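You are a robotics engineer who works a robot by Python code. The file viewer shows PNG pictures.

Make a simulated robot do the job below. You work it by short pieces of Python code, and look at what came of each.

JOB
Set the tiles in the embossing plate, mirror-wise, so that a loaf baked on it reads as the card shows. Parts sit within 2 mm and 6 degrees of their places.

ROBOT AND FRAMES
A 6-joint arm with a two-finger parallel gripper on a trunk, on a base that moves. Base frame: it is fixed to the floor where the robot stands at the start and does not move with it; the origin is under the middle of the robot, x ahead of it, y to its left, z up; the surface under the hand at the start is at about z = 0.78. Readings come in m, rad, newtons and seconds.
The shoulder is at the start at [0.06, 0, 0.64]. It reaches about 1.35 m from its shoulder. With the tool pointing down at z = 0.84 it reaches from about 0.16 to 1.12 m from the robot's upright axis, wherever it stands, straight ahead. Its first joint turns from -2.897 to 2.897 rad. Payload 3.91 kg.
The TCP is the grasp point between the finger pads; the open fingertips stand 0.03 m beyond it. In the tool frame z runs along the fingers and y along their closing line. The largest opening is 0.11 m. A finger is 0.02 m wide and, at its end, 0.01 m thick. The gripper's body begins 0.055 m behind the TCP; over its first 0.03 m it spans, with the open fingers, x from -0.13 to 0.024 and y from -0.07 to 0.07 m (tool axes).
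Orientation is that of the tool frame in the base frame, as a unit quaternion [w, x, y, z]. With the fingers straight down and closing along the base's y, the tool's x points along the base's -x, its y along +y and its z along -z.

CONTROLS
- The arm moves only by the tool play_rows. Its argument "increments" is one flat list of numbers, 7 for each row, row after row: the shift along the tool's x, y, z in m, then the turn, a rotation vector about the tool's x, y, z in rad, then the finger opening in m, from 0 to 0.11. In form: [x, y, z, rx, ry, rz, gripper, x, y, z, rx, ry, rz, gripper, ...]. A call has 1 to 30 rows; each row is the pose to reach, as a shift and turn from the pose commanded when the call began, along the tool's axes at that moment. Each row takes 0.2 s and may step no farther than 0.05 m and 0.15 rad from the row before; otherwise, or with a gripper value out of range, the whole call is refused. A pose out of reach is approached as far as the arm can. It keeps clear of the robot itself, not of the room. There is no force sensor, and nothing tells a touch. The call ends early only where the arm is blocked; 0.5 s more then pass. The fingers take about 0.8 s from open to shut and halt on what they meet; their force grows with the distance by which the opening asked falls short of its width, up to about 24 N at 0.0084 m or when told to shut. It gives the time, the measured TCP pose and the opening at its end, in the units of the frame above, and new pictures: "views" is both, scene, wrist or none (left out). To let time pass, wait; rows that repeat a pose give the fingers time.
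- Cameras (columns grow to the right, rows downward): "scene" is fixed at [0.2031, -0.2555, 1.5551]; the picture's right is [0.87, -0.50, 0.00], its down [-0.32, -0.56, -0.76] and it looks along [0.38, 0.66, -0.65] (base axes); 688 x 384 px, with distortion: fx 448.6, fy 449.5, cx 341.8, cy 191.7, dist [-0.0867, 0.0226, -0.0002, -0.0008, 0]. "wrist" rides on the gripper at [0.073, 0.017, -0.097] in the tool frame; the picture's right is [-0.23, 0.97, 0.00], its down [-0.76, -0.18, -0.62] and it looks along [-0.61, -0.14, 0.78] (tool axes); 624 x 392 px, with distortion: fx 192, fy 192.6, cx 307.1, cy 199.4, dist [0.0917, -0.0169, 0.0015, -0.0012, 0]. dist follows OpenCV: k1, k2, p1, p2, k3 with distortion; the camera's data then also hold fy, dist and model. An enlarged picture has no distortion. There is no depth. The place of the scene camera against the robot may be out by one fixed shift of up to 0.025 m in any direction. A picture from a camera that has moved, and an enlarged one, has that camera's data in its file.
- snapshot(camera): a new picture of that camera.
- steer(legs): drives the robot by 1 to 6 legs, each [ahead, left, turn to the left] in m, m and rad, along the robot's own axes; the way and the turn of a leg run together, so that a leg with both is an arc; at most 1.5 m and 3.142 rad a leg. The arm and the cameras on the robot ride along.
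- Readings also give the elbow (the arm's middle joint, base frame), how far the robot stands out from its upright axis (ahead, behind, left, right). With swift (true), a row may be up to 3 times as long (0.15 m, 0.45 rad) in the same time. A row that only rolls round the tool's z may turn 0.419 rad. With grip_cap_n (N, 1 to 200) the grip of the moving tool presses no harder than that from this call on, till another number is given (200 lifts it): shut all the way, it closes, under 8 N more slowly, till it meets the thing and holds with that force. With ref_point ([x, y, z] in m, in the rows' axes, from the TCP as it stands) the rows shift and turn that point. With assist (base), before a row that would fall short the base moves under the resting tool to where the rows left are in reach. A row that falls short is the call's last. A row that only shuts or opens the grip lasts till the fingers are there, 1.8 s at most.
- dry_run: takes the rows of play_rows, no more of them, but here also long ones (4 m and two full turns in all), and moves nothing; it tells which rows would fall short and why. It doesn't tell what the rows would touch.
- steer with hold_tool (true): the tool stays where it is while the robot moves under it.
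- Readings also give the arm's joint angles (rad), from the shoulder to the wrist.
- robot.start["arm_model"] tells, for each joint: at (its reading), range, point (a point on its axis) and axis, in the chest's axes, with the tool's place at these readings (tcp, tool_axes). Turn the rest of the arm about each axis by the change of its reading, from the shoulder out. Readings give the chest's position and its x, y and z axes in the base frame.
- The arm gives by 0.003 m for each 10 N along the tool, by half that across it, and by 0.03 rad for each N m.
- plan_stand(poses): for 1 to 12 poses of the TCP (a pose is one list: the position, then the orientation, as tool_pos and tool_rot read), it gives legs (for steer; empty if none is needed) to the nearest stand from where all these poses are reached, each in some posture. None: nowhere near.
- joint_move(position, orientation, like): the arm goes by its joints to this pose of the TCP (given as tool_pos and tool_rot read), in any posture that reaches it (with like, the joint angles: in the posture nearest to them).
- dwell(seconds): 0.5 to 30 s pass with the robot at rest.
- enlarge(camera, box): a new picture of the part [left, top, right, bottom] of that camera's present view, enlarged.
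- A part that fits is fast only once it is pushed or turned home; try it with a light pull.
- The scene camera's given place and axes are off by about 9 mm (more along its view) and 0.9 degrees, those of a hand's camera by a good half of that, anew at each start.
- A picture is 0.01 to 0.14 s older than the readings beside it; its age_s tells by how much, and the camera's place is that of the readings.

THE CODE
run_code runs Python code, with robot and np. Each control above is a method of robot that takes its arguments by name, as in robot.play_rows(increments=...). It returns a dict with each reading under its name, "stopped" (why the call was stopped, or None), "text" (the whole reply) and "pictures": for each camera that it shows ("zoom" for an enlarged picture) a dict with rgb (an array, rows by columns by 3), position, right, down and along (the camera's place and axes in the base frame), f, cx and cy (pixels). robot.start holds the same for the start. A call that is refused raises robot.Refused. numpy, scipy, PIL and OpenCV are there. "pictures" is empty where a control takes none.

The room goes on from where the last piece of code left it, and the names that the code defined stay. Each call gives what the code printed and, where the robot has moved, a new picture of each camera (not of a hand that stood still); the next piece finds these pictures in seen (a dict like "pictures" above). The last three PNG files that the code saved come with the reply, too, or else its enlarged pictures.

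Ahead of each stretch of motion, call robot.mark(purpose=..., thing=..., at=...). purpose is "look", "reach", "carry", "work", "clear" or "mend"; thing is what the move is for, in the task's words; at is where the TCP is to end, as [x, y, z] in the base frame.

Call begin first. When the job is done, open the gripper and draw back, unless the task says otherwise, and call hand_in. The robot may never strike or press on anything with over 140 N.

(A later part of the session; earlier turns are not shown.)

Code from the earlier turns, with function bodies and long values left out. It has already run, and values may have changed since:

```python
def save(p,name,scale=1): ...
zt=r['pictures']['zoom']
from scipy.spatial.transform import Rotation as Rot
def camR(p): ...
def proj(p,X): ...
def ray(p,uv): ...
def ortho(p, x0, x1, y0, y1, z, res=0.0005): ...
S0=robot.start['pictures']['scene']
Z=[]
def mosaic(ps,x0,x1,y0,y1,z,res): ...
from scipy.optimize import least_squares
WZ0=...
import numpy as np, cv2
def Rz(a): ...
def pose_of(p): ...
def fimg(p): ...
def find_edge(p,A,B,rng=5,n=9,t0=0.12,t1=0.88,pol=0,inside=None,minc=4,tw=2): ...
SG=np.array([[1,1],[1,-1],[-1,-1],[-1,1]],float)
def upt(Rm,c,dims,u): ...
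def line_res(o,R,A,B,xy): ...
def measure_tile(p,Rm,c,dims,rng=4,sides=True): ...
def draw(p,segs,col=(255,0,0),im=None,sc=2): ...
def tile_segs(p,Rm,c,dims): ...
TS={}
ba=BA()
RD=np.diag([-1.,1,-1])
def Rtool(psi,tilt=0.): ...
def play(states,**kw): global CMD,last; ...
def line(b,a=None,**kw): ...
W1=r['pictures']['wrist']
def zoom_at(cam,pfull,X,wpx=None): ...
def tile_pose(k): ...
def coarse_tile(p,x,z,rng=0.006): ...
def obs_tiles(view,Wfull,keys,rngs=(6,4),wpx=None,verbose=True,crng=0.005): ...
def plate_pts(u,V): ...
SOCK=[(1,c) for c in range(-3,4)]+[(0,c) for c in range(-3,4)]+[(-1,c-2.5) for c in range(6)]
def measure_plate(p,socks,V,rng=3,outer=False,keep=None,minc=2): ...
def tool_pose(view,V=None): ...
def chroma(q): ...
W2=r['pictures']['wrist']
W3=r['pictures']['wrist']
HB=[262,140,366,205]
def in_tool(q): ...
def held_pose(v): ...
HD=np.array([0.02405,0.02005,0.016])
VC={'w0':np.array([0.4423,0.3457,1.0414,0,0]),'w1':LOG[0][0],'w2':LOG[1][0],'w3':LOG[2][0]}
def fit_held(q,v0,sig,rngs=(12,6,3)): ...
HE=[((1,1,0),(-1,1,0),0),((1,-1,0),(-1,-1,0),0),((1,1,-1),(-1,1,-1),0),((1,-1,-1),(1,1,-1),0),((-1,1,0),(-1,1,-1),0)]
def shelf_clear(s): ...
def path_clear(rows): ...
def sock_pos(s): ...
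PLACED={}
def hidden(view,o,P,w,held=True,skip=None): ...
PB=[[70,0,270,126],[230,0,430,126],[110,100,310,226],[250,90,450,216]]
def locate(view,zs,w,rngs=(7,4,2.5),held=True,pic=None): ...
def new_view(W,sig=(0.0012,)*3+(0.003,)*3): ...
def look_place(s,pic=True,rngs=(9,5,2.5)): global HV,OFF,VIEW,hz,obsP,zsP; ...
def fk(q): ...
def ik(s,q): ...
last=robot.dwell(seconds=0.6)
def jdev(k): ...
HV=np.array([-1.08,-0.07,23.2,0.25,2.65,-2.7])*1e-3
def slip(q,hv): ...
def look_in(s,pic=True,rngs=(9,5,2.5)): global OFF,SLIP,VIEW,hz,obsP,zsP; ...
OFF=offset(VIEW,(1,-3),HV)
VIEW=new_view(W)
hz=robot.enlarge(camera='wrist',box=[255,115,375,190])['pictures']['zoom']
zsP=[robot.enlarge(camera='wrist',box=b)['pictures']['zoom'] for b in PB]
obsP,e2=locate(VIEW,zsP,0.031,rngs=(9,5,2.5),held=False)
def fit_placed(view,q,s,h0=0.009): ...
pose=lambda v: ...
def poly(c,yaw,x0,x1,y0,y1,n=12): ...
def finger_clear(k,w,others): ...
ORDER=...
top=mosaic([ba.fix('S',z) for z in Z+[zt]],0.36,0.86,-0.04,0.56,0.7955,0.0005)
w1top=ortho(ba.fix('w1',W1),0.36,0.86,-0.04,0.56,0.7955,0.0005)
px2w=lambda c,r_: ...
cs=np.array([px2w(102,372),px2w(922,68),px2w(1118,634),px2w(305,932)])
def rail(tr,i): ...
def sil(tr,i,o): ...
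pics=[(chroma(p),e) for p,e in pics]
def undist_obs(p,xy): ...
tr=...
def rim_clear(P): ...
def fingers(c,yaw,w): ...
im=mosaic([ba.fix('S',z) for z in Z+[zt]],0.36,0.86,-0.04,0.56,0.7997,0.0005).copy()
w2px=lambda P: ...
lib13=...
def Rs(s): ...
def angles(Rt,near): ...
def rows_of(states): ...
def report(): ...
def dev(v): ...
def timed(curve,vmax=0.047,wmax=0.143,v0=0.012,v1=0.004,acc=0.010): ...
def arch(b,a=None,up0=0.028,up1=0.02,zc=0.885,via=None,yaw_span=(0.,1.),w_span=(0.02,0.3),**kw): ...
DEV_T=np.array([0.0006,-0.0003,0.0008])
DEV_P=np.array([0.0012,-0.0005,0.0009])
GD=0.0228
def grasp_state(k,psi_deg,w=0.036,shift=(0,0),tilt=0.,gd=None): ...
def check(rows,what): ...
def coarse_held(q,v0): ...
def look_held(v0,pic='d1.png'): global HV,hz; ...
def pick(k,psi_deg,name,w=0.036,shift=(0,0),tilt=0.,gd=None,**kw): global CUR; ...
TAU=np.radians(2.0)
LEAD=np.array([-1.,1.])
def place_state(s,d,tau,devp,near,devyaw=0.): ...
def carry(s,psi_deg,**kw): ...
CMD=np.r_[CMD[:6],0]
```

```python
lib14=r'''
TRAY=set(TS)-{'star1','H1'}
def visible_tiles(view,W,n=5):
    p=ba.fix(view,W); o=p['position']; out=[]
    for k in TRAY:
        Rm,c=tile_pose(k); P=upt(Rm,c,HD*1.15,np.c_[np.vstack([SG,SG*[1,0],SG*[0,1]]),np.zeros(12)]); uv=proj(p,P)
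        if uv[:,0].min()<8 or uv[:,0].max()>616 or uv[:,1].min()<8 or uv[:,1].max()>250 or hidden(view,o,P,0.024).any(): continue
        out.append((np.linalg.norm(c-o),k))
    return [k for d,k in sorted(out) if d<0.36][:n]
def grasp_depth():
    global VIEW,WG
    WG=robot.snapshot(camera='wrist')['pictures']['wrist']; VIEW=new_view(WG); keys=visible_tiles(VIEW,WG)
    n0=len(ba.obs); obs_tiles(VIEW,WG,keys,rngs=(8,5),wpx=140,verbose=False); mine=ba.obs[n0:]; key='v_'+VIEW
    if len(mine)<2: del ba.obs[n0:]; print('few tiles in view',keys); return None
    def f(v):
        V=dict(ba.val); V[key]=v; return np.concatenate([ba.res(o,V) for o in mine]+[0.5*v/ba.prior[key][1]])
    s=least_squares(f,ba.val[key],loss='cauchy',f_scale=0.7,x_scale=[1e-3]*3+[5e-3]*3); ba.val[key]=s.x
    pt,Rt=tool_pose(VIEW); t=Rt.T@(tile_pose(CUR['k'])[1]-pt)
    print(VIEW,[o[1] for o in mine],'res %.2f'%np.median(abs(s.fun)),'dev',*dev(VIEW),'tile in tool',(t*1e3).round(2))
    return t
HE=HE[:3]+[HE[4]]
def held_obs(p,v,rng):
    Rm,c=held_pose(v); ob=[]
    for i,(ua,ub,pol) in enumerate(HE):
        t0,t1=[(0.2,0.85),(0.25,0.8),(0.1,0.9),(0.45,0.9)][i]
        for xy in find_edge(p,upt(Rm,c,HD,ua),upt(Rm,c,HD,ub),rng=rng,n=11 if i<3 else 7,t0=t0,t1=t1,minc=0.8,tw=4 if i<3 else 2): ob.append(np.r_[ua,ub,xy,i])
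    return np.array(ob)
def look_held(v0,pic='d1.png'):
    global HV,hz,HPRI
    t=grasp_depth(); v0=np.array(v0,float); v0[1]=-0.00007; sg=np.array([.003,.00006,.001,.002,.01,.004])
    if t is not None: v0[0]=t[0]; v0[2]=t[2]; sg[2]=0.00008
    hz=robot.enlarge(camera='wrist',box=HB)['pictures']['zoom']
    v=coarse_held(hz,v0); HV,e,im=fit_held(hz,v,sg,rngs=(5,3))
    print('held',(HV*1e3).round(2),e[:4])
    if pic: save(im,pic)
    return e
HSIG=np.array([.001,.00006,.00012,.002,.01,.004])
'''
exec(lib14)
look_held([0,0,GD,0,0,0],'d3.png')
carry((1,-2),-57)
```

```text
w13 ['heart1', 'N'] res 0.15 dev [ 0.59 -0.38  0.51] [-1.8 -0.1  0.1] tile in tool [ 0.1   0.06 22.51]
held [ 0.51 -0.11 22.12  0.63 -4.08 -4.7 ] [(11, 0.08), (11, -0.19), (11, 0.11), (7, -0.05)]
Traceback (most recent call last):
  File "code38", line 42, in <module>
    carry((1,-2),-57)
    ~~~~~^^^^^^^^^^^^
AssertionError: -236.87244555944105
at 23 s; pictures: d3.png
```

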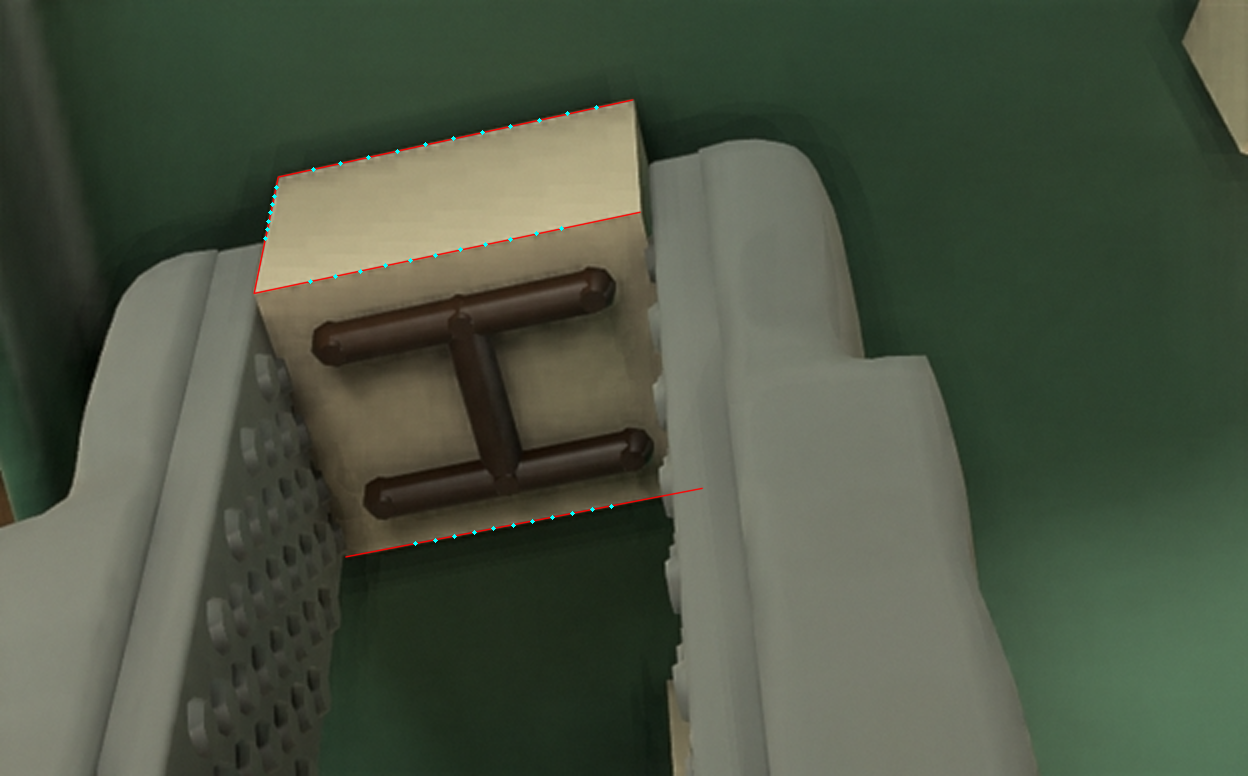

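```python
def fit_held(q,v0,sig,rngs=(12,6,3)):
    p=in_tool(q); o,R=pose_of(p); v=np.array(v0,float); v0=v.copy()
    for rng in rngs:
        ob=held_obs(p,v,rng)
        def g(v):
            Rm,c=held_pose(v); return p['f']*line_res(o,R,upt(Rm,c,HD,ob[:,:3]),upt(Rm,c,HD,ob[:,3:6]),ob[:,6:8])
        w=np.ones(len(ob))
        for c_ in (2.0,1.0,0.6):
            s=least_squares(lambda v:np.r_[w*g(v),0.5*(v-v0)/sig],v,x_scale=[1e-3]*3+[0.05]*3); v=s.x
            w=1/np.sqrt(1+(g(v)/c_)**2)
    r=g(v); im=draw(p,[(upt(*held_pose(v),HD,a),upt(*held_pose(v),HD,b)) for a,b,_ in HE])
    for xy in ob[:,6:8]: cv2.circle(im,(int((xy[0]*p['f']+p['cx']+.5)*2),int((xy[1]*p['f']+p['cy']+.5)*2)),2,(0,255,255),-1)
    return v,[(int((ob[:,8]==i).sum()),round(float(np.median(r[ob[:,8]==i])),2) if (ob[:,8]==i).any() else None) for i in range(4)],im
SYM=('H','O','N','star')
def carry(s,psi_deg,**kw):
    CUR['s']=s
    if CUR['k'].rstrip('12') in SYM: CUR['opt']='A' if abs((psi_deg+57+180)%360-180)<20 else 'B'
    h=place_state(s,np.r_[-0.00045*LEAD,0.004],TAU,DEV_P,np.radians(psi_deg))
    assert abs(np.degrees(h[3])-psi_deg)<10,np.degrees(h[3])
    kw.setdefault('up1',0.02); rows=arch(h,**kw); check(rows,'carry')
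    robot.mark(purpose='carry',thing=CUR['name'],at=[float(v) for v in h[:3]-[0,0,0.01]])
    play(list(rows)+[h]); report(); look_place(s)
HV=np.array([0.35,-0.08,22.35,0.5,-2,-4])*1e-3
carry((1,-2),-57)
sz=zoom_at('scene',ba.fix('S',S0),sock_pos((1,-2))); save(sz,'d3.png',2)
```

```text
carry 20 rows; shelf clearance {'body': 176, 'over': 164, 'cam': 261, 'wrist': 229} q7 75..120
t 27.5 cmd [0.4541 0.7744 0.8332] psi -56.8 read-cmd mm [ 1.  -1.2  2.9] w 0.0233 q7 121
w14 held [ 0.46 -0.11 22.25  1.   -3.9  -5.25] [(11, 0.02), (8, -0.12), (11, 0.03), (7, -0.04)]
   plate fit (581, 0.09, 1.0) dev [ 1.38 -0.17  1.71] [ 4.1  3.  -3.3]
   OFFSET mm [0.73 0.   4.91] mrad [-31.8 -34.   -2.1]
at 28 s; pictures: scene, wrist, d2.png, d1.png, d3.png
```

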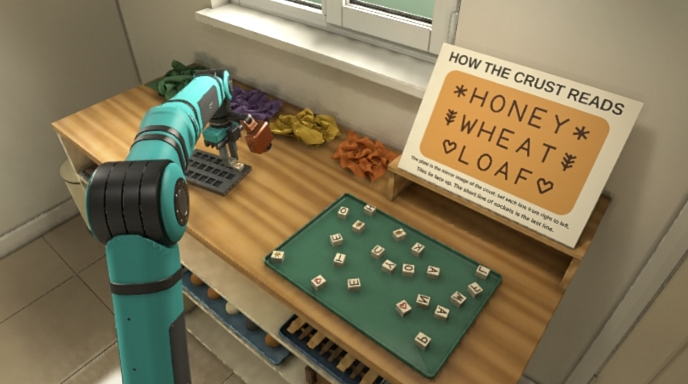

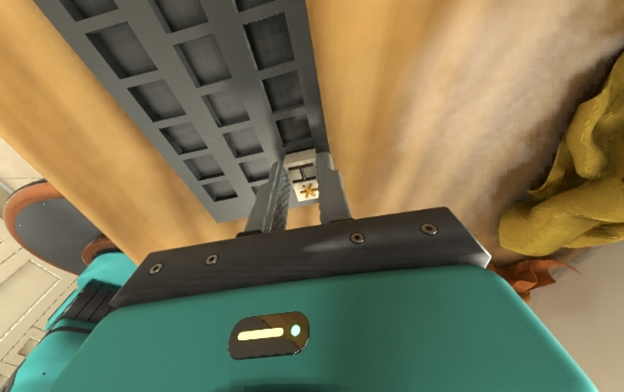

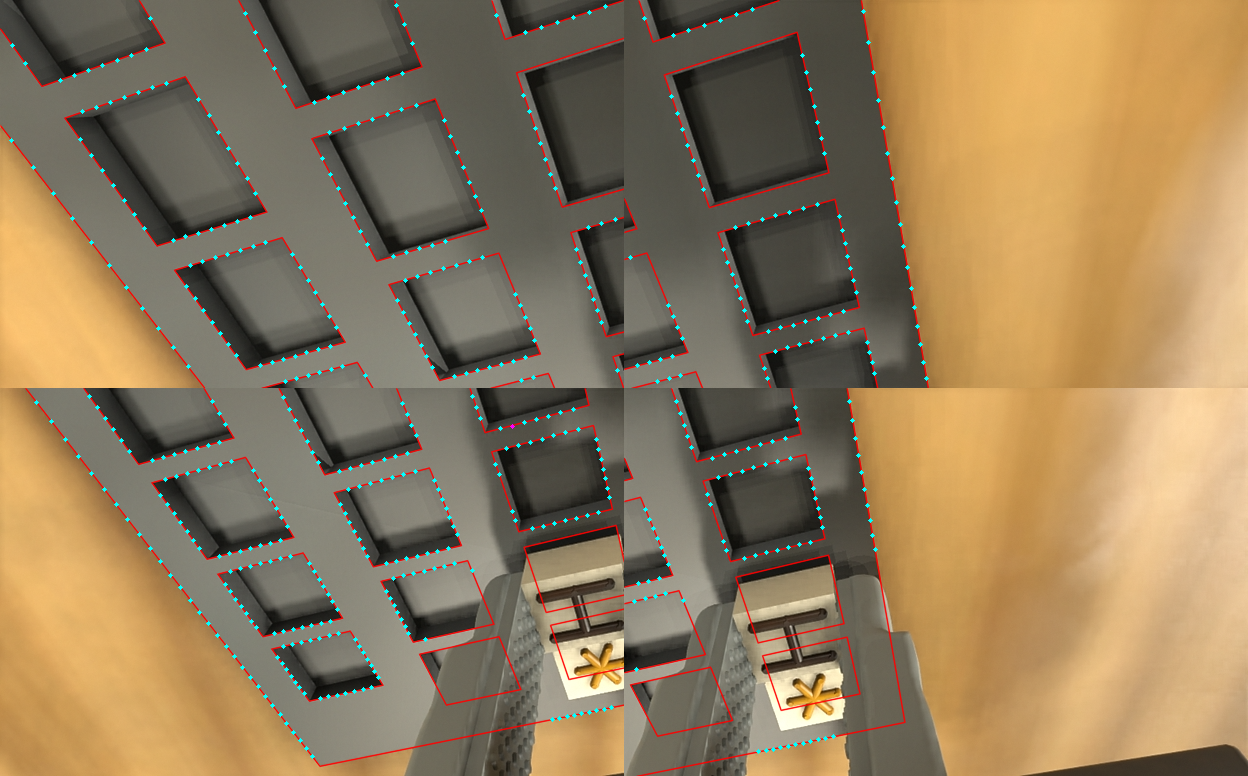

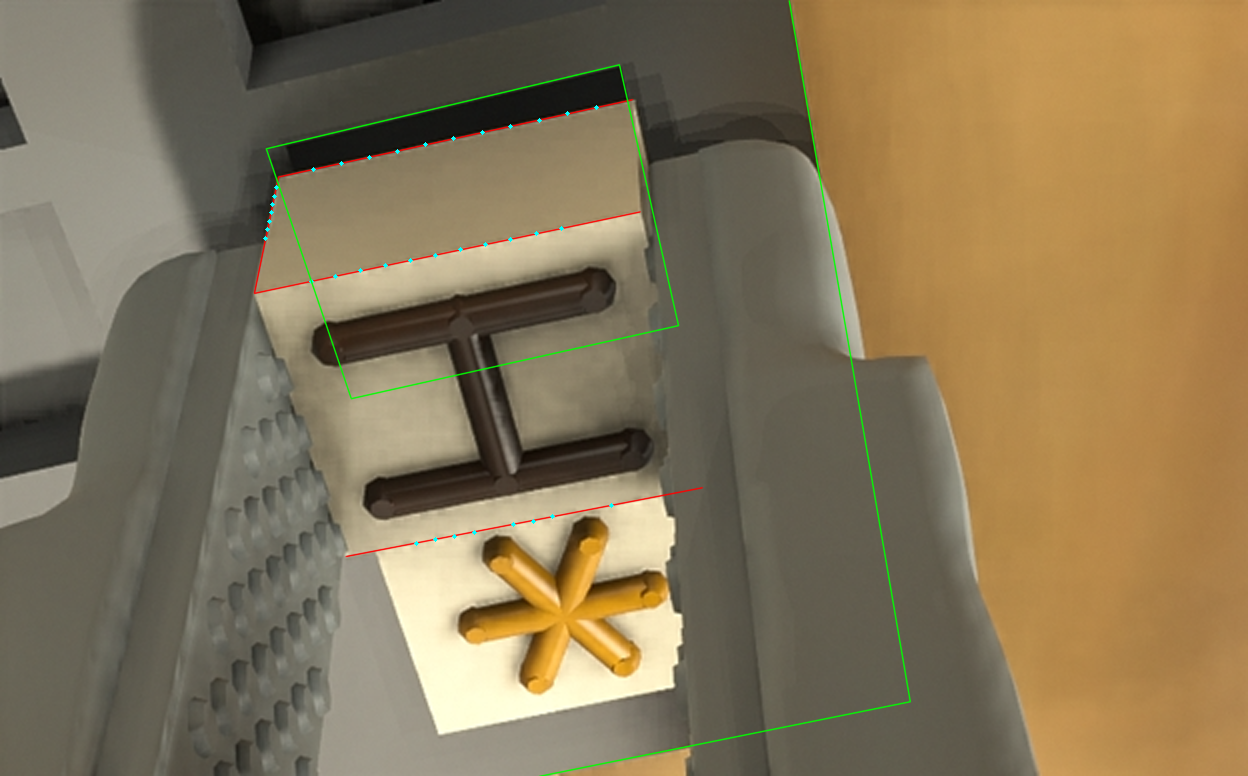

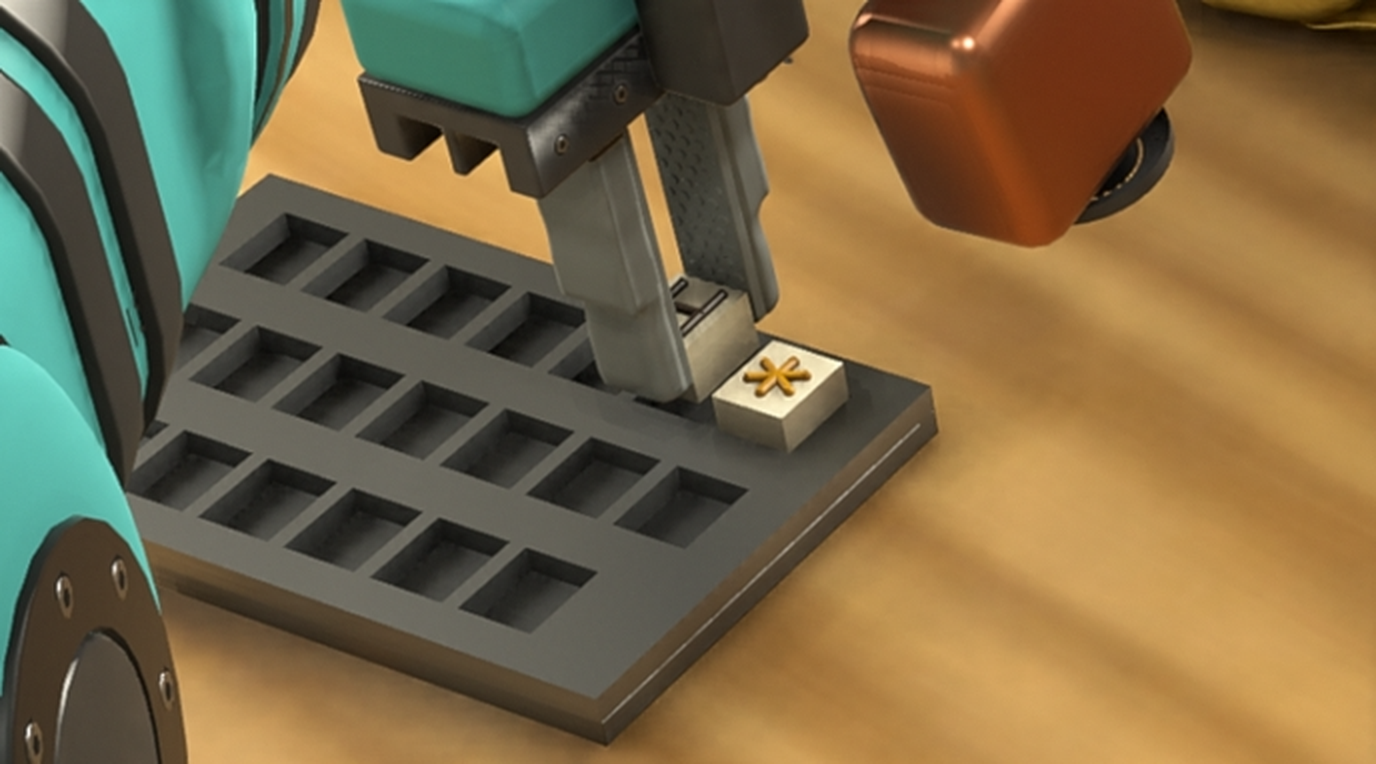

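```python
lib15=r'''
def enter(gain=0.55):
    s=CUR['s']; Rp=Rz(ba.val['plate'][2])
    h=place_state(s,OFF[0],TAU,np.zeros(3),CMD[3])       # command that would give the measured place
    Rm,c=held_pose(HV); bot=upt(Rm,c,HD,[0,0,-1])
    meas=(h[:3]+Rs(h)@bot)-(CMD[:3]+Rs(CMD)@bot)
    devp=DEV_P+gain*(meas-DEV_P); CUR['devp']=devp; CUR['meas']=meas
    seq=[(-0.5,1.6),(-0.5,-0.4),(-0.4,-1.4),(0.15,-1.7),(0.7,-2.0),(0.7,-2.9),(0.3,-3.6)]
    rows=[place_state(s,np.r_[a*LEAD,z]*1e-3,TAU,devp,CMD[3]) for a,z in seq]
    play(rows); report(); print('hover dev',(meas*1e3).round(2)); look_in(s)
    return OFF[0][2]<-0.0013
def press():
    s=CUR['s']; devp=CUR['devp']
    rows=[place_state(s,[0,0,z*1e-3],TAU*f_,devp,CMD[3]) for z,f_ in ((-4.8,0.5),(-6.4,0.),(-7.4,0.))]
    play(rows); report(); look_in(s)
    return OFF[0][2]<-0.0056
def release():
    s=CUR['s']; t=CMD.copy(); t[2]+=0.0009; t[5]=0.030; o=CMD.copy(); o[5]=0.030
    u=t.copy(); u[2]+=0.017
    robot.mark(purpose='clear',thing=CUR['name'],at=[float(v) for v in u[:3]])
    play([o]+list(line(u,a=o,v0=0.006,v1=0.010,acc=0.004))); report()
    PLACED[s]=CUR['k']; TRAY.discard(CUR['k'])
def verify(s=None,pic='d1.png'):
    global VIEW,zsP,obsP
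    s=s or CUR['s']; W=robot.snapshot(camera='wrist')['pictures']['wrist']; VIEW=new_view(W)
    q=robot.enlarge(camera='wrist',box=[255,115,375,190])['pictures']['zoom']
    zsP=[robot.enlarge(camera='wrist',box=b)['pictures']['zoom'] for b in PB]
    obsP,e2=locate(VIEW,zsP,0.031,rngs=(9,5,2.5),held=False)
    v,n,e,im=fit_placed(VIEW,q,s,0.010); print('placed',PLACED[s],s,'dx,dy,top mm, yaw mrad',(v*1e3).round(2),n,round(e,2),'plate fit',e2,'dev',*dev(VIEW))
    if pic: save(im,pic)
    return v
'''
exec(lib15)
print(enter())
```

```text
t 29.1 cmd [0.4532 0.7742 0.8251] psi -56.9 read-cmd mm [ 0.9 -0.1  2.6] w 0.0233 q7 121
hover dev [ 1.26 -0.02  1.71]
w15 slip px [0.05, -0.52] plate fit (550, 0.09, 0.99) dev [ 1.87 -0.2   1.94] [-1.1  0.8 -3.2]
   OFFSET mm [ 0.2  -0.04 -3.01] mrad [-35.4 -33.5  -3.2]
True
at 29 s; pictures: scene, wrist, d1.png
```

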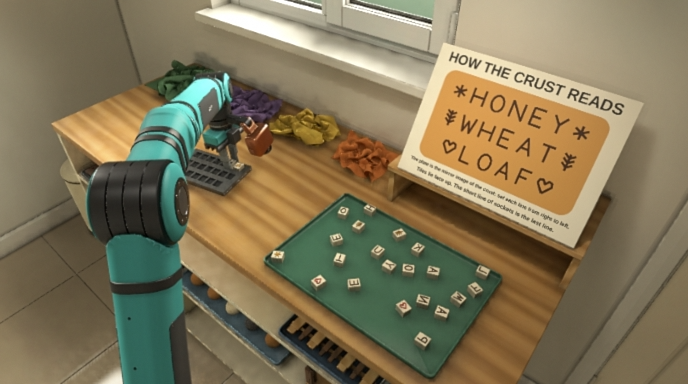

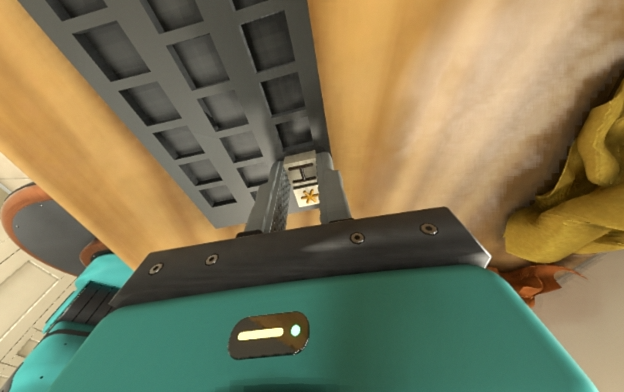

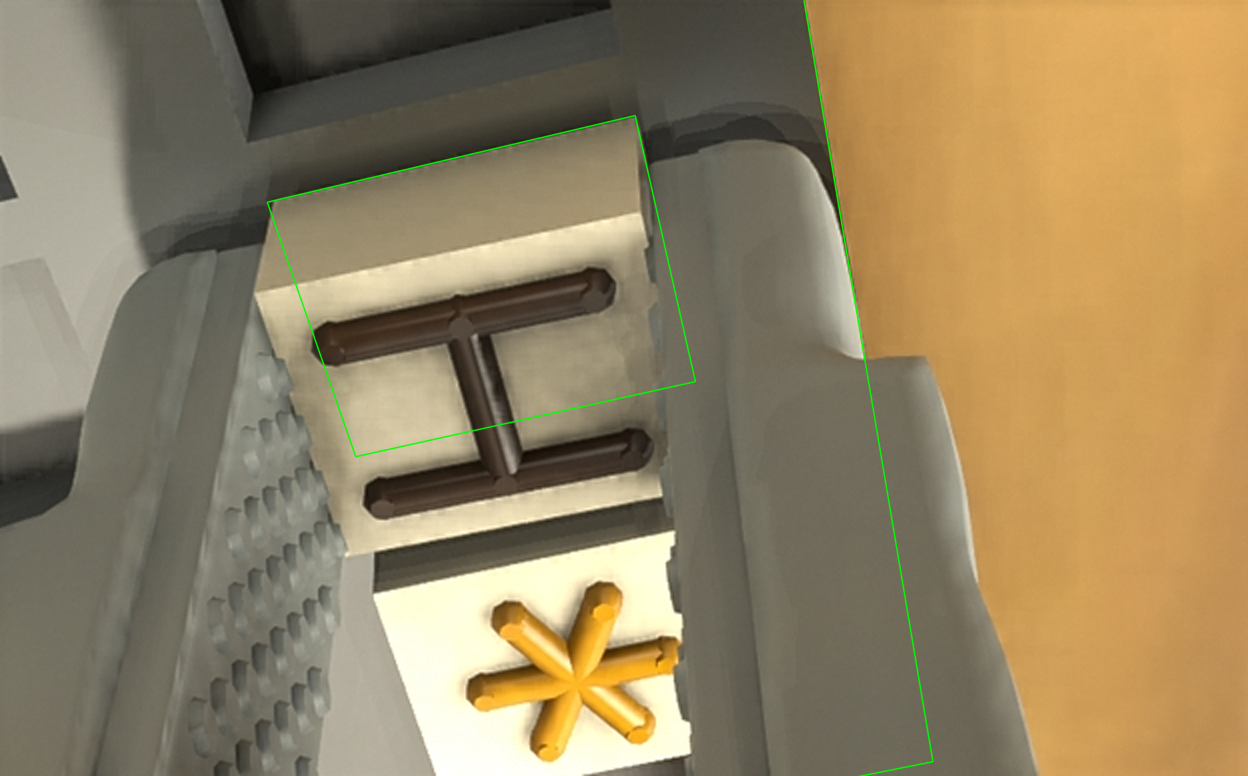

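```python
ok=press(); print(ok)
if ok:
    release(); verify()
left=[k for k in TRAY]
for k in ('O1','O2'): print(k,finger_clear(k,0.036,left),finger_clear(k,0.032,left))
print('N',finger_clear('N',0.031,left))
```

```text
t 29.9 cmd [0.4554 0.7737 0.8213] psi -56.9 read-cmd mm [ 1.7 -0.2  4. ] w 0.0233 q7 120
w16 slip px [0.05, -0.52] plate fit (550, 0.1, 0.98) dev [ 1.36 -0.29  2.39] [ 0.6 -3.7 -2.8]
   OFFSET mm [ 0.2  -0.18 -6.36] mrad [-1.6 -3.4 -2.8]
True
t 31.8 cmd [0.4554 0.7737 0.8392] psi -56.9 read-cmd mm [ 1.4 -0.8  1.5] w 0.0301 q7 120
placed H1 (1, -2) dx,dy,top mm, yaw mrad [ 0.19 -0.   10.07 -2.43] 31 0.04 plate fit (636, 0.1, 0.97) dev [ 1.48 -1.35  0.72] [ 0.3 -1.2 -8.9]
O1 (np.float64(0.0), 'Y') (np.float64(0.8), 'Y')
O2 (np.float64(30.6), 'wheat2') (np.float64(31.2), 'wheat2')
N (np.float64(4.0), 'A1')
at 32 s; pictures: scene, wrist, d1.png
```

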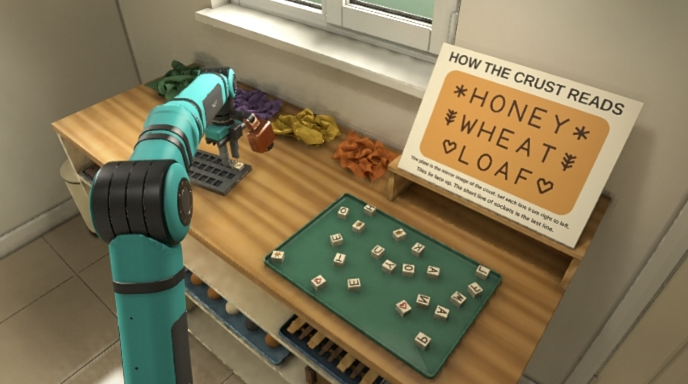

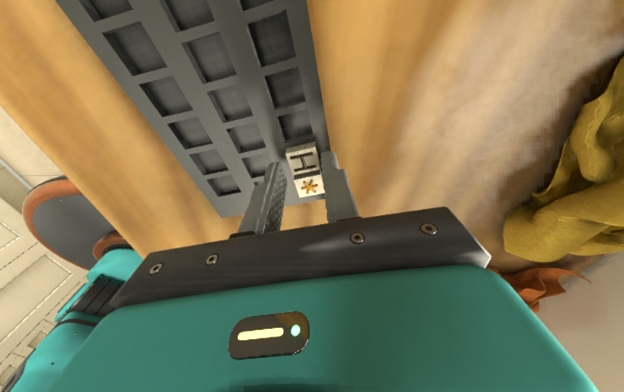

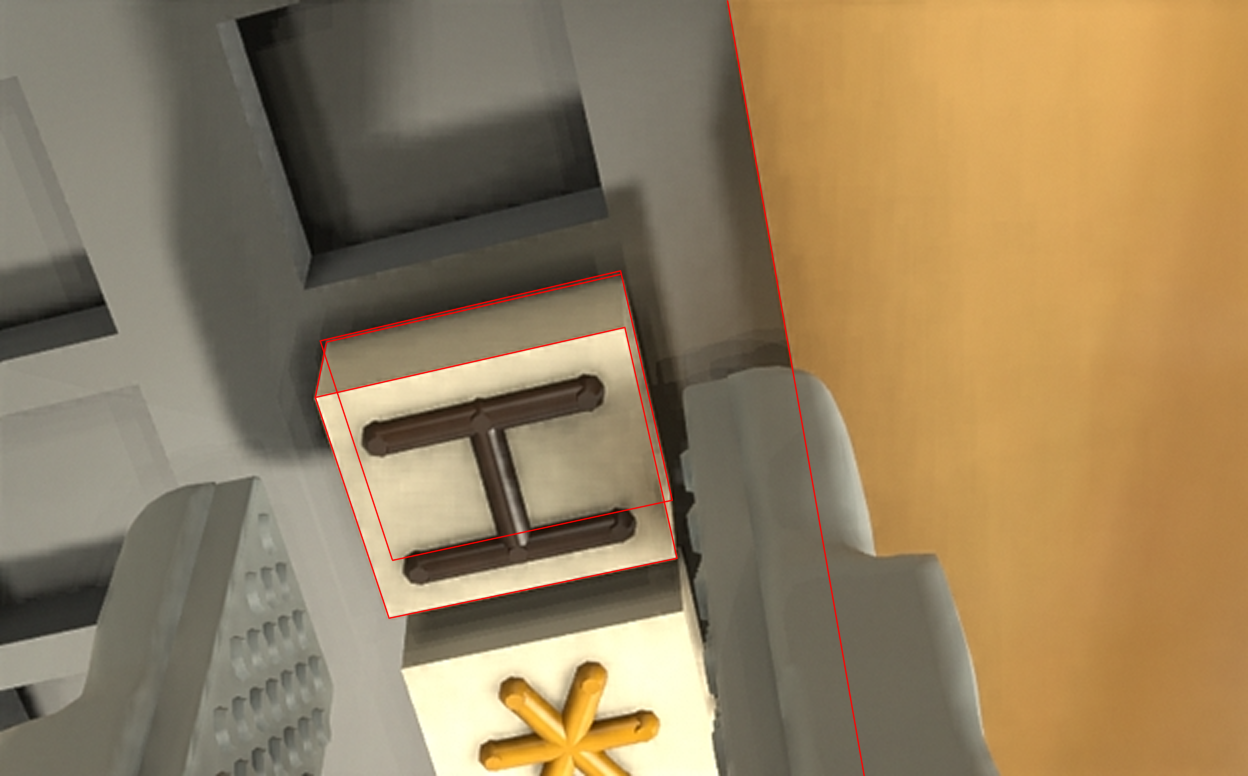

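```python
DEV_P=np.array([0.00135,-0.0004,0.0012])
g,opt=grasp_state('O2',-51); print(g,shelf_clear(g))
pick('O2',-51,'O tile')
```

```text
[ 0.6281  0.4495  0.8217 -0.8858  0.      0.036   0.    ] {'body': np.float64(0.03350572529123981), 'over': np.float64(0.024679526171464967), 'cam': np.float64(0.14996161234419034), 'wrist': np.float64(0.08470187248179285)}
reach 13 rows; shelf clearance {'body': 34, 'over': 25, 'cam': 150, 'wrist': 85} q7 89..120
t 35.7 cmd [0.6281 0.4495 0.8217] psi -50.8 read-cmd mm [1.9 0.1 1.1] w 0.0234 q7 89
few tiles in view []
held [ 0.8  -0.09 22.19  0.33  1.25 -1.36] [(11, 0.01), (11, 0.01), (11, -0.0), (7, -0.02)]
at 36 s; pictures: scene, wrist, d1.png
```

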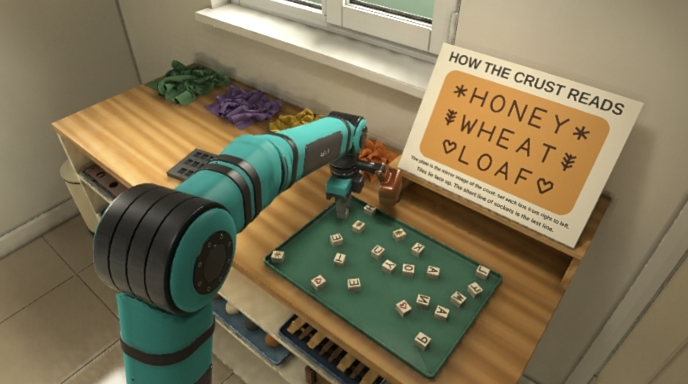

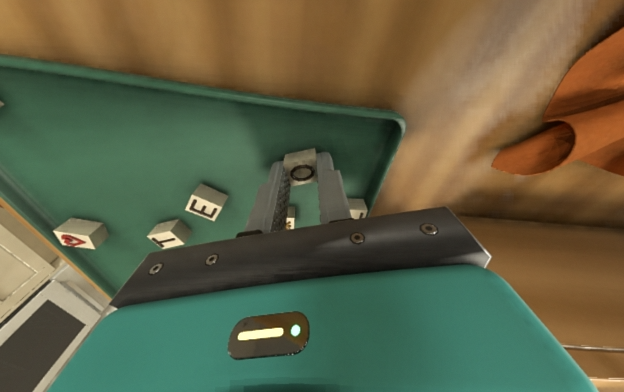

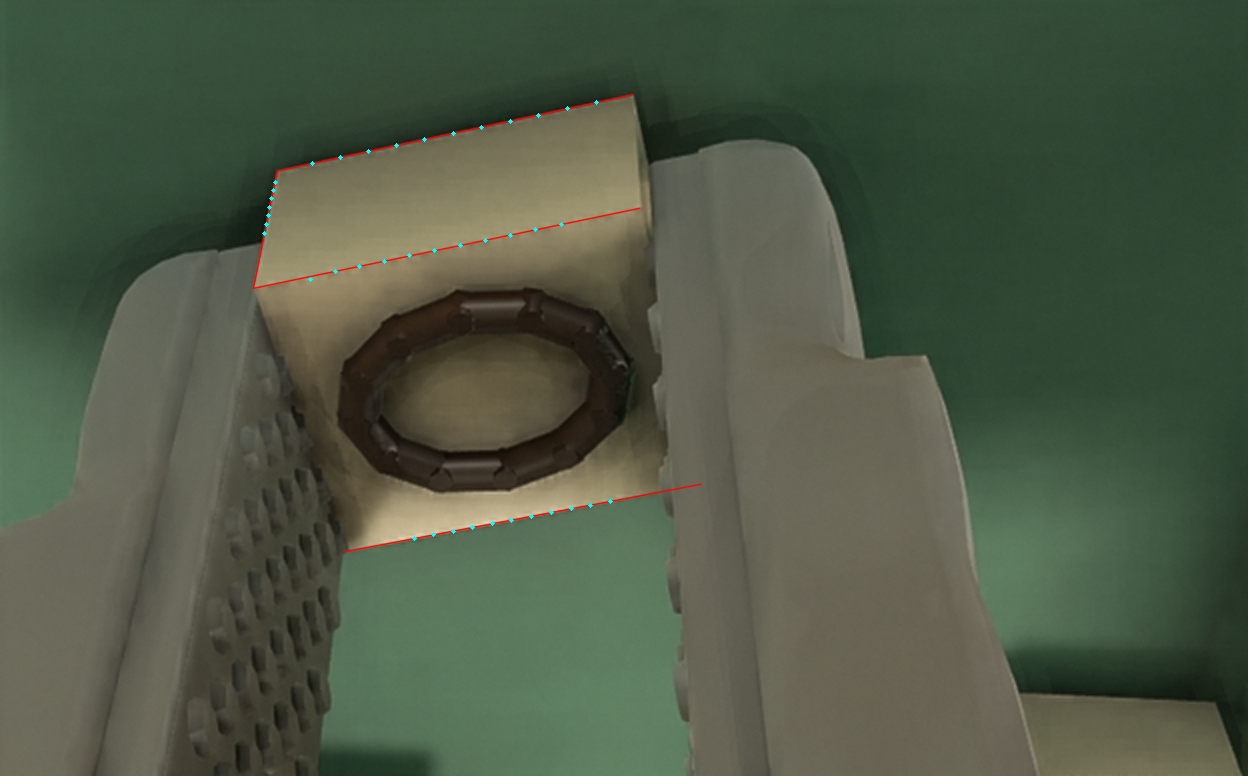

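```python
VO=VIEW; WO=WG
_=obs_tiles(VO,WO,['E2','T','heart2'],rngs=(8,5),wpx=120)
rimO=[robot.enlarge(camera='wrist',box=b)['pictures']['zoom'] for b in ([0,30,160,130],[130,55,290,155],[280,80,440,180])]
def look_held(v0,pic='d1.png'):
    global HV,hz
    v0=np.array(v0,float); v0[1]=-0.00008; sg=np.array([.003,.00004,.001,.002,.01,.004])
    hz=robot.enlarge(camera='wrist',box=HB)['pictures']['zoom']
    v=coarse_held(hz,v0); HV,e,im=fit_held(hz,v,sg,rngs=(5,3))
    print('held',(HV*1e3).round(2),e[:4])
    if pic: save(im,pic)
    return e
def set_tile(s,psi_deg,**kw):
    carry(s,psi_deg,**kw)
    assert np.linalg.norm(OFF[0][:2]+0.00045*LEAD)<0.0025 and abs(OFF[0][2]-0.004)<0.0025 and abs(OFF[1][2])<0.015,'hover off'
    if not enter(): print('NOT IN'); return False
    if not press(): print('NOT HOME'); return False
    release(); verify(pic='d3.png'); return True
set_tile((1,-1),-57)
```

```text
E2 [ 0.  -0.   0.2] 36 0.06
T [-0.2  0.  -1.4] 36 0.46
heart2 [-0.3 -0.4 -0.3] 36 0.1
carry 14 rows; shelf clearance {'body': 34, 'over': 25, 'cam': 155, 'wrist': 97} q7 89..121
t 39.0 cmd [0.4404 0.7948 0.8328] psi -56.7 read-cmd mm [-0.1 -1.7  2.7] w 0.0234 q7 122
w19 held [ 0.84 -0.07 22.13  0.08  0.85 -0.58] [(11, 0.05), (11, -0.18), (11, 0.06), (7, 0.01)]
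   plate fit (589, 0.09, 1.0) dev [ 0.24 -1.88  2.17] [ 3.   2.5 -4.9]
   OFFSET mm [-1.3  -0.89  5.03] mrad [-31.5 -34.6  -5.8]
t 40.5 cmd [0.4401 0.7957 0.8246] psi -56.6 read-cmd mm [ 1.2 -0.8  3.6] w 0.0234 q7 122
hover dev [ 0.14 -1.78  2.17]
w20 slip px [0.04, -0.09] plate fit (537, 0.09, 0.99) dev [ 0.95 -1.75  3.44] [ 4.8 -1.4 -5. ]
   OFFSET mm [-0.26 -0.23 -1.89] mrad [-31.8 -38.6  -5.1]
t 41.3 cmd [0.4423 0.7953 0.8208] psi -56.6 read-cmd mm [ 0.8 -0.9  2.6] w 0.0234 q7 121
w21 slip px [0.05, -0.07] plate fit (549, 0.09, 1.0) dev [ 0.54 -1.58  3.06] [ 1.7 -5.2 -4.5]
   OFFSET mm [-0.15 -0.33 -6.08] mrad [-1.5 -5.3 -4.5]
t 42.6 cmd [0.4423 0.7953 0.8387] psi -56.6 read-cmd mm [ 1.1 -0.8  1. ] w 0.0302 q7 121
placed O2 (1, -1) dx,dy,top mm, yaw mrad [ 0.14  0.2  10.98 -5.49] 34 0.32 plate fit (621, 0.1, 0.97) dev [ 0.21 -0.77  1.76] [ 1.1 -3.1 -4.5]
at 43 s; pictures: scene, wrist, d2.png, d1.png, d3.png
```

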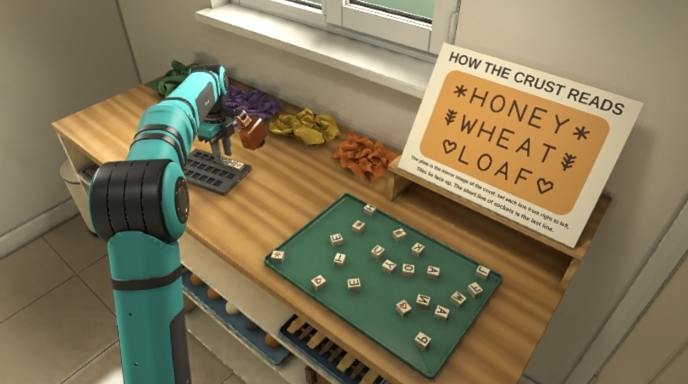

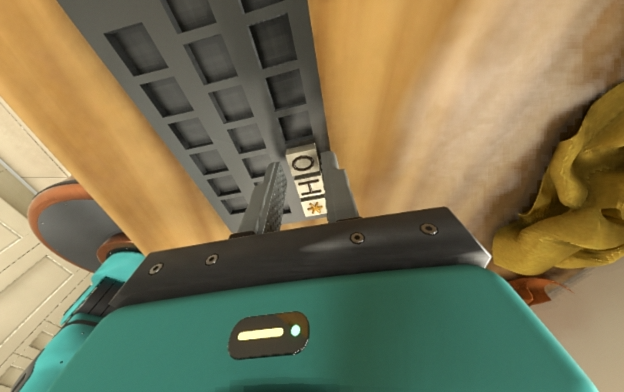

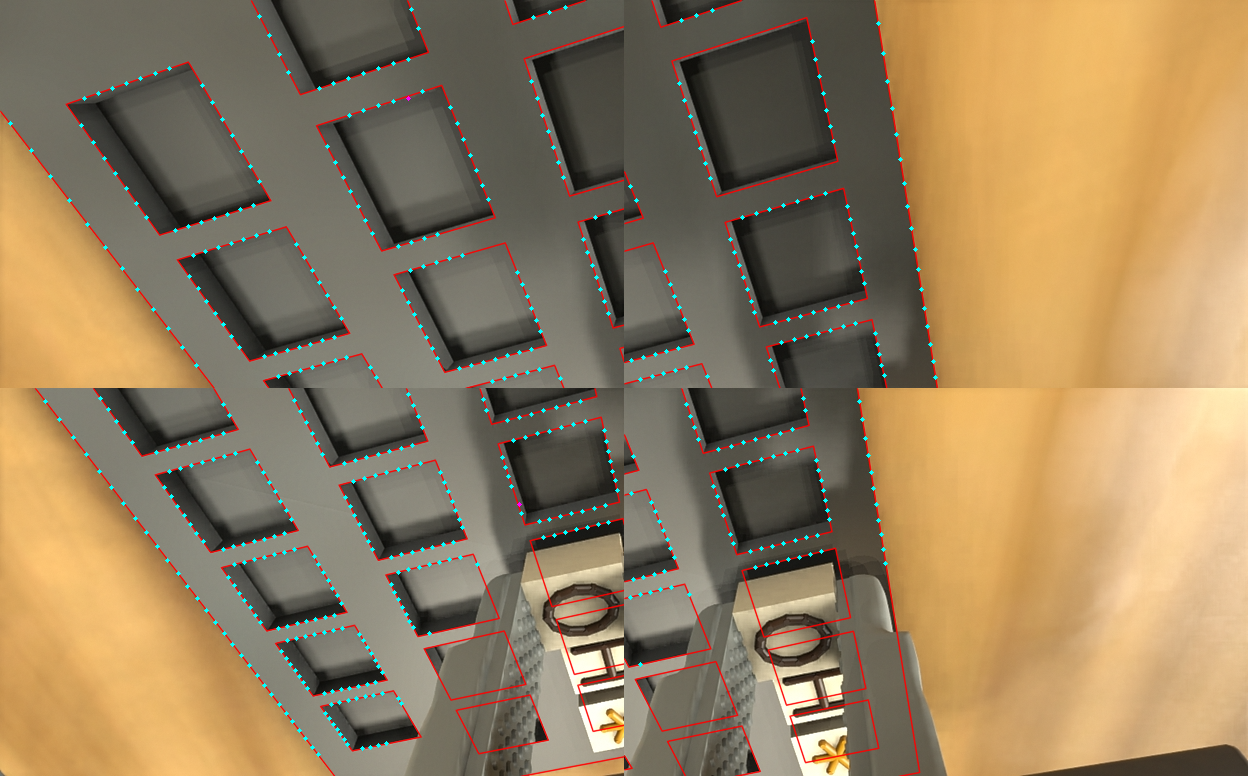

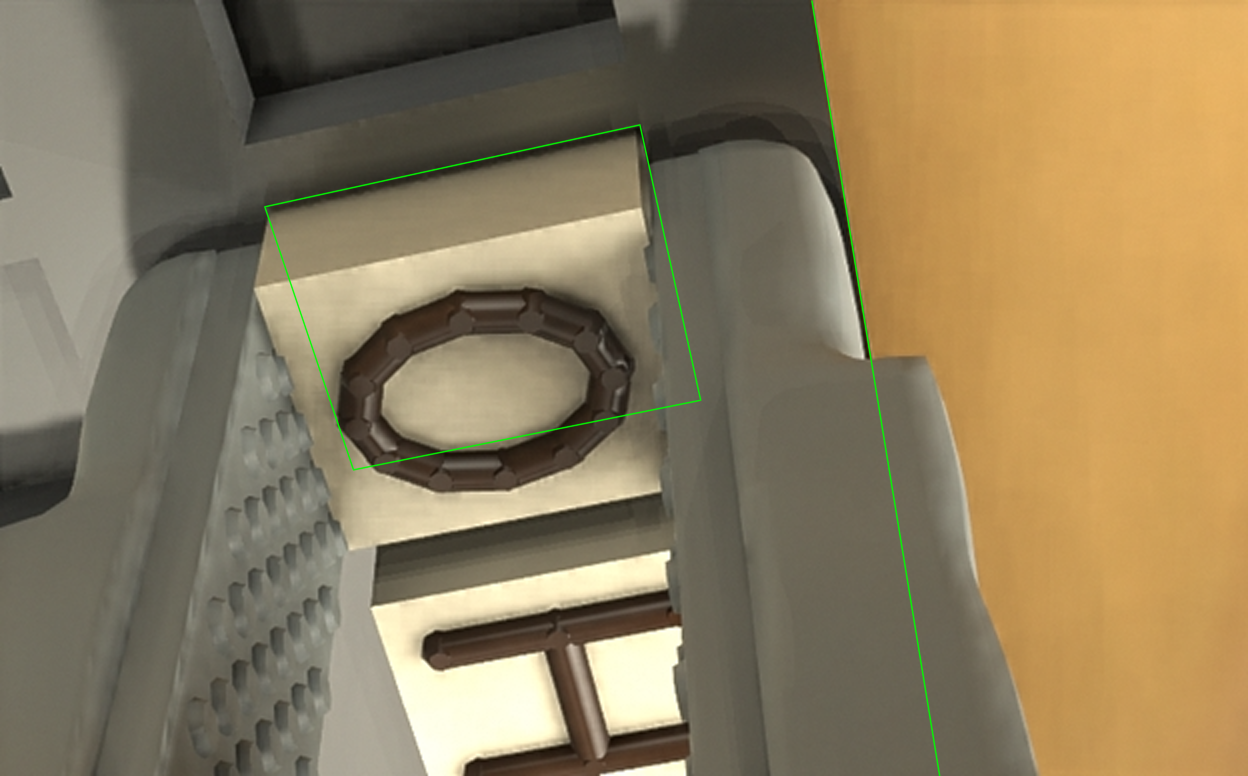

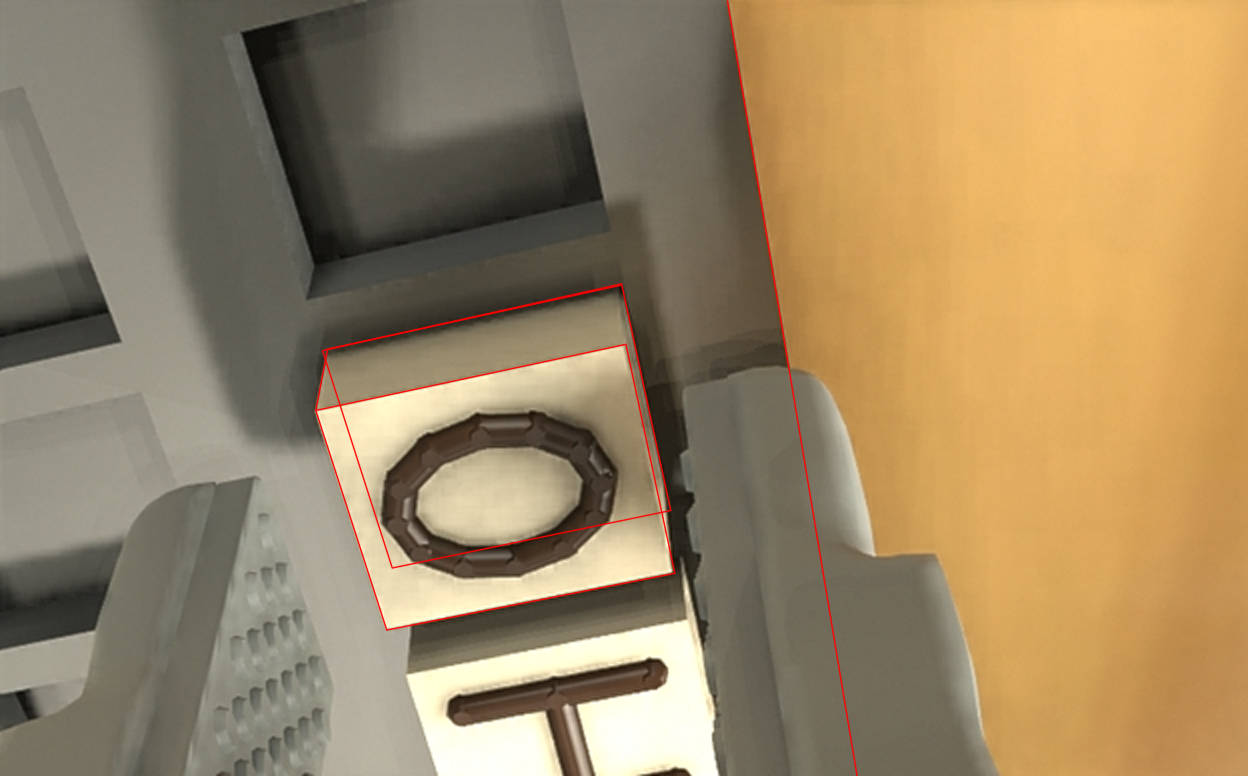

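```python
def fit_placed(view,q,s,h0=0.010):
    p=ba.fix(view,q); o,R=pose_of(p); Rp=Rz(ba.val['plate'][2]); c0=sock_pos(s); v=np.array([0,0,h0,0.])
    pose=lambda v:(Rp@Rz(v[3]),c0+Rp@v[:3]); ol=(o-c0)@Rp
    for rng in (5,3):
        ob=measure_tile(p,*pose(v),HD,rng,False); mid=(ob[:,:2]+ob[:,3:5])/2
        d=mid@ol[:2]-abs(mid)@HD[:2]/2; ob=ob[(d<0)|(d>0.025)]
        f=lambda v:p['f']*line_res(o,R,upt(*pose(v),HD,ob[:,:3]),upt(*pose(v),HD,ob[:,3:6]),ob[:,6:])
        s_=least_squares(f,v,loss='cauchy',f_scale=0.5,x_scale=[1e-3]*3+[0.05]); v=s_.x
    return v,len(ob),np.median(abs(s_.fun)),draw(p,tile_segs(p,*pose(v),[HD[0],HD[1],v[2]]),sc=1)
def hover_look(k,g,pic='d2.png'):
    """measures the tile from just above it; returns the arm's deviation"""
    global VIEW,WG,qh
    WG=robot.snapshot(camera='wrist')['pictures']['wrist']; VIEW=new_view(WG)
    Rm,c=tile_pose(k); qh=zoom_at('wrist',ba.fix(VIEW,WG),c,130); p=ba.fix(VIEW,qh); o,R=pose_of(p)
    x0=ba.val['t_'+k]; x=coarse_tile(p,x0,c[2],0.004); v=np.r_[x[:2],c[2],x[2]]
    for rng in (6,3):
        ob=measure_tile(p,Rz(v[3]),v[:3],HD,rng,False); mid=(ob[:,:2]+ob[:,3:5])/2
        d=mid@((o-v[:3])@Rz(v[3]))[:2]-abs(mid)@HD[:2]/2; ob=ob[(d<0)|(d>0.025)]
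        f=lambda v:np.r_[p['f']*line_res(o,R,upt(Rz(v[3]),v[:3],HD,ob[:,:3]),upt(Rz(v[3]),v[:3],HD,ob[:,3:6]),ob[:,6:]),0.3*(v[2]-c[2])/0.001]
        s_=least_squares(f,v,loss='soft_l1',f_scale=0.5,x_scale=[1e-3]*3+[0.05]); v=s_.x
    pt,Rt=tool_pose(VIEW); meas=pt-(v[:3]-c)-CMD[:3]
    print('hover over',k,'dev mm',(meas*1e3).round(2),'yaw mrad %.1f'%((v[3]-x0[2])*1e3),len(ob),'res %.2f'%np.median(abs(s_.fun)))
    if pic: save(draw(p,tile_segs(p,Rz(v[3]),v[:3],HD),sc=1),pic)
    assert len(ob)>=22 and np.median(abs(s_.fun))<0.6 and np.linalg.norm(meas-DEV_T)<0.004
    return meas
def pick(k,psi_deg,name,w=0.036,shift=(0,0),tilt=0.,gd=None,hover=False,stop=False,**kw):
    global CUR
    g,opt=grasp_state(k,psi_deg,w,shift,tilt,gd); CUR=dict(k=k,opt=opt,name=name,g=g,v0=[-shift[0],0,gd or GD,0,-tilt,0])
    h=g.copy()
    if hover: h[2]+=0.013
    kw.setdefault('up0',0.006); kw.setdefault('up1',0.013 if hover else 0.026)
    rows=arch(h,**kw); check(np.vstack([rows,g]),'reach')
    robot.mark(purpose='reach',thing=name,at=[float(v) for v in g[:3]])
    if hover:
        play(list(rows)+[h]); report(); g[:3]-=0.8*(hover_look(k,g)-DEV_T)
        if stop: return
        rows=line(g,v0=0.005,v1=0.004,acc=0.003)
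    return grip(rows,g)
def grip(rows,g):
    c=g.copy(); c[5]=0.018
    play(list(rows)+[g,c]); report()
    assert 0.0222<last['width']<0.0242
    return look_held(CUR['v0'])
def plate_moved():
    q=robot.enlarge(camera='scene',box=[152,138,266,202])['pictures']['zoom']; p=ba.fix('S',q); V=dict(ba.val)
    for rng in (6,3):
        ob=measure_plate(p,[s for s in SOCK if s not in PLACED and s[0]<min([k[0] for k in PLACED]+[1])],V,rng,outer=True)
        def f(x):
            V['plate']=np.r_[x,ba.val['plate'][3]]; return p['f']*line_res(*pose_of(p),plate_pts(ob[:,:7],V),plate_pts(ob[:,7:14],V),ob[:,14:])
        s_=least_squares(f,V['plate'][:3],loss='cauchy',f_scale=0.4,x_scale=1e-3); f(s_.x)
    print('plate shift mm, mrad',((s_.x-ba.val['plate'][:3])*1e3).round(2),len(ob),'res %.2f'%np.median(abs(s_.fun))); return q
for sh in (0,0.002,-0.002):
    x=ba.val['t_N']; old=x.copy(); x[:2]+=Rz(x[2])[:2,1]*sh; print(sh,finger_clear('N',0.030,list(TRAY))); x[:]=old
pick('N',-141,'N tile',w=0.030,hover=True)
save(plate_moved(),'d3.png',2)
```

```text
0 (np.float64(4.5), 'A1')
0.002 (np.float64(4.2), 'A1')
-0.002 (np.float64(4.8), 'A1')
reach 20 rows; shelf clearance {'body': 141, 'over': 184, 'cam': 118, 'wrist': 171} q7 121..154
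t 47.4 cmd [0.6339 0.1395 0.8347] psi -140.5 read-cmd mm [-0.1 -0.9  3.6] w 0.0302 q7 154
hover over N dev mm [-1.37 -1.39  0.19] yaw mrad -0.7 27 res 0.05
t 49.0 cmd [0.6355 0.1403 0.8222] psi -140.5 read-cmd mm [ 0.4 -0.7  1.5] w 0.0231 q7 154
held [-1.7  -0.08 23.13 -0.29 -0.86  2.16] [(11, 0.01), (11, 0.0), (11, -0.0), (7, -0.01)]
plate shift mm, mrad [0.43 0.84 6.72] 448 res 0.06
at 49 s; pictures: scene, wrist, d2.png, d1.png, d3.png
```

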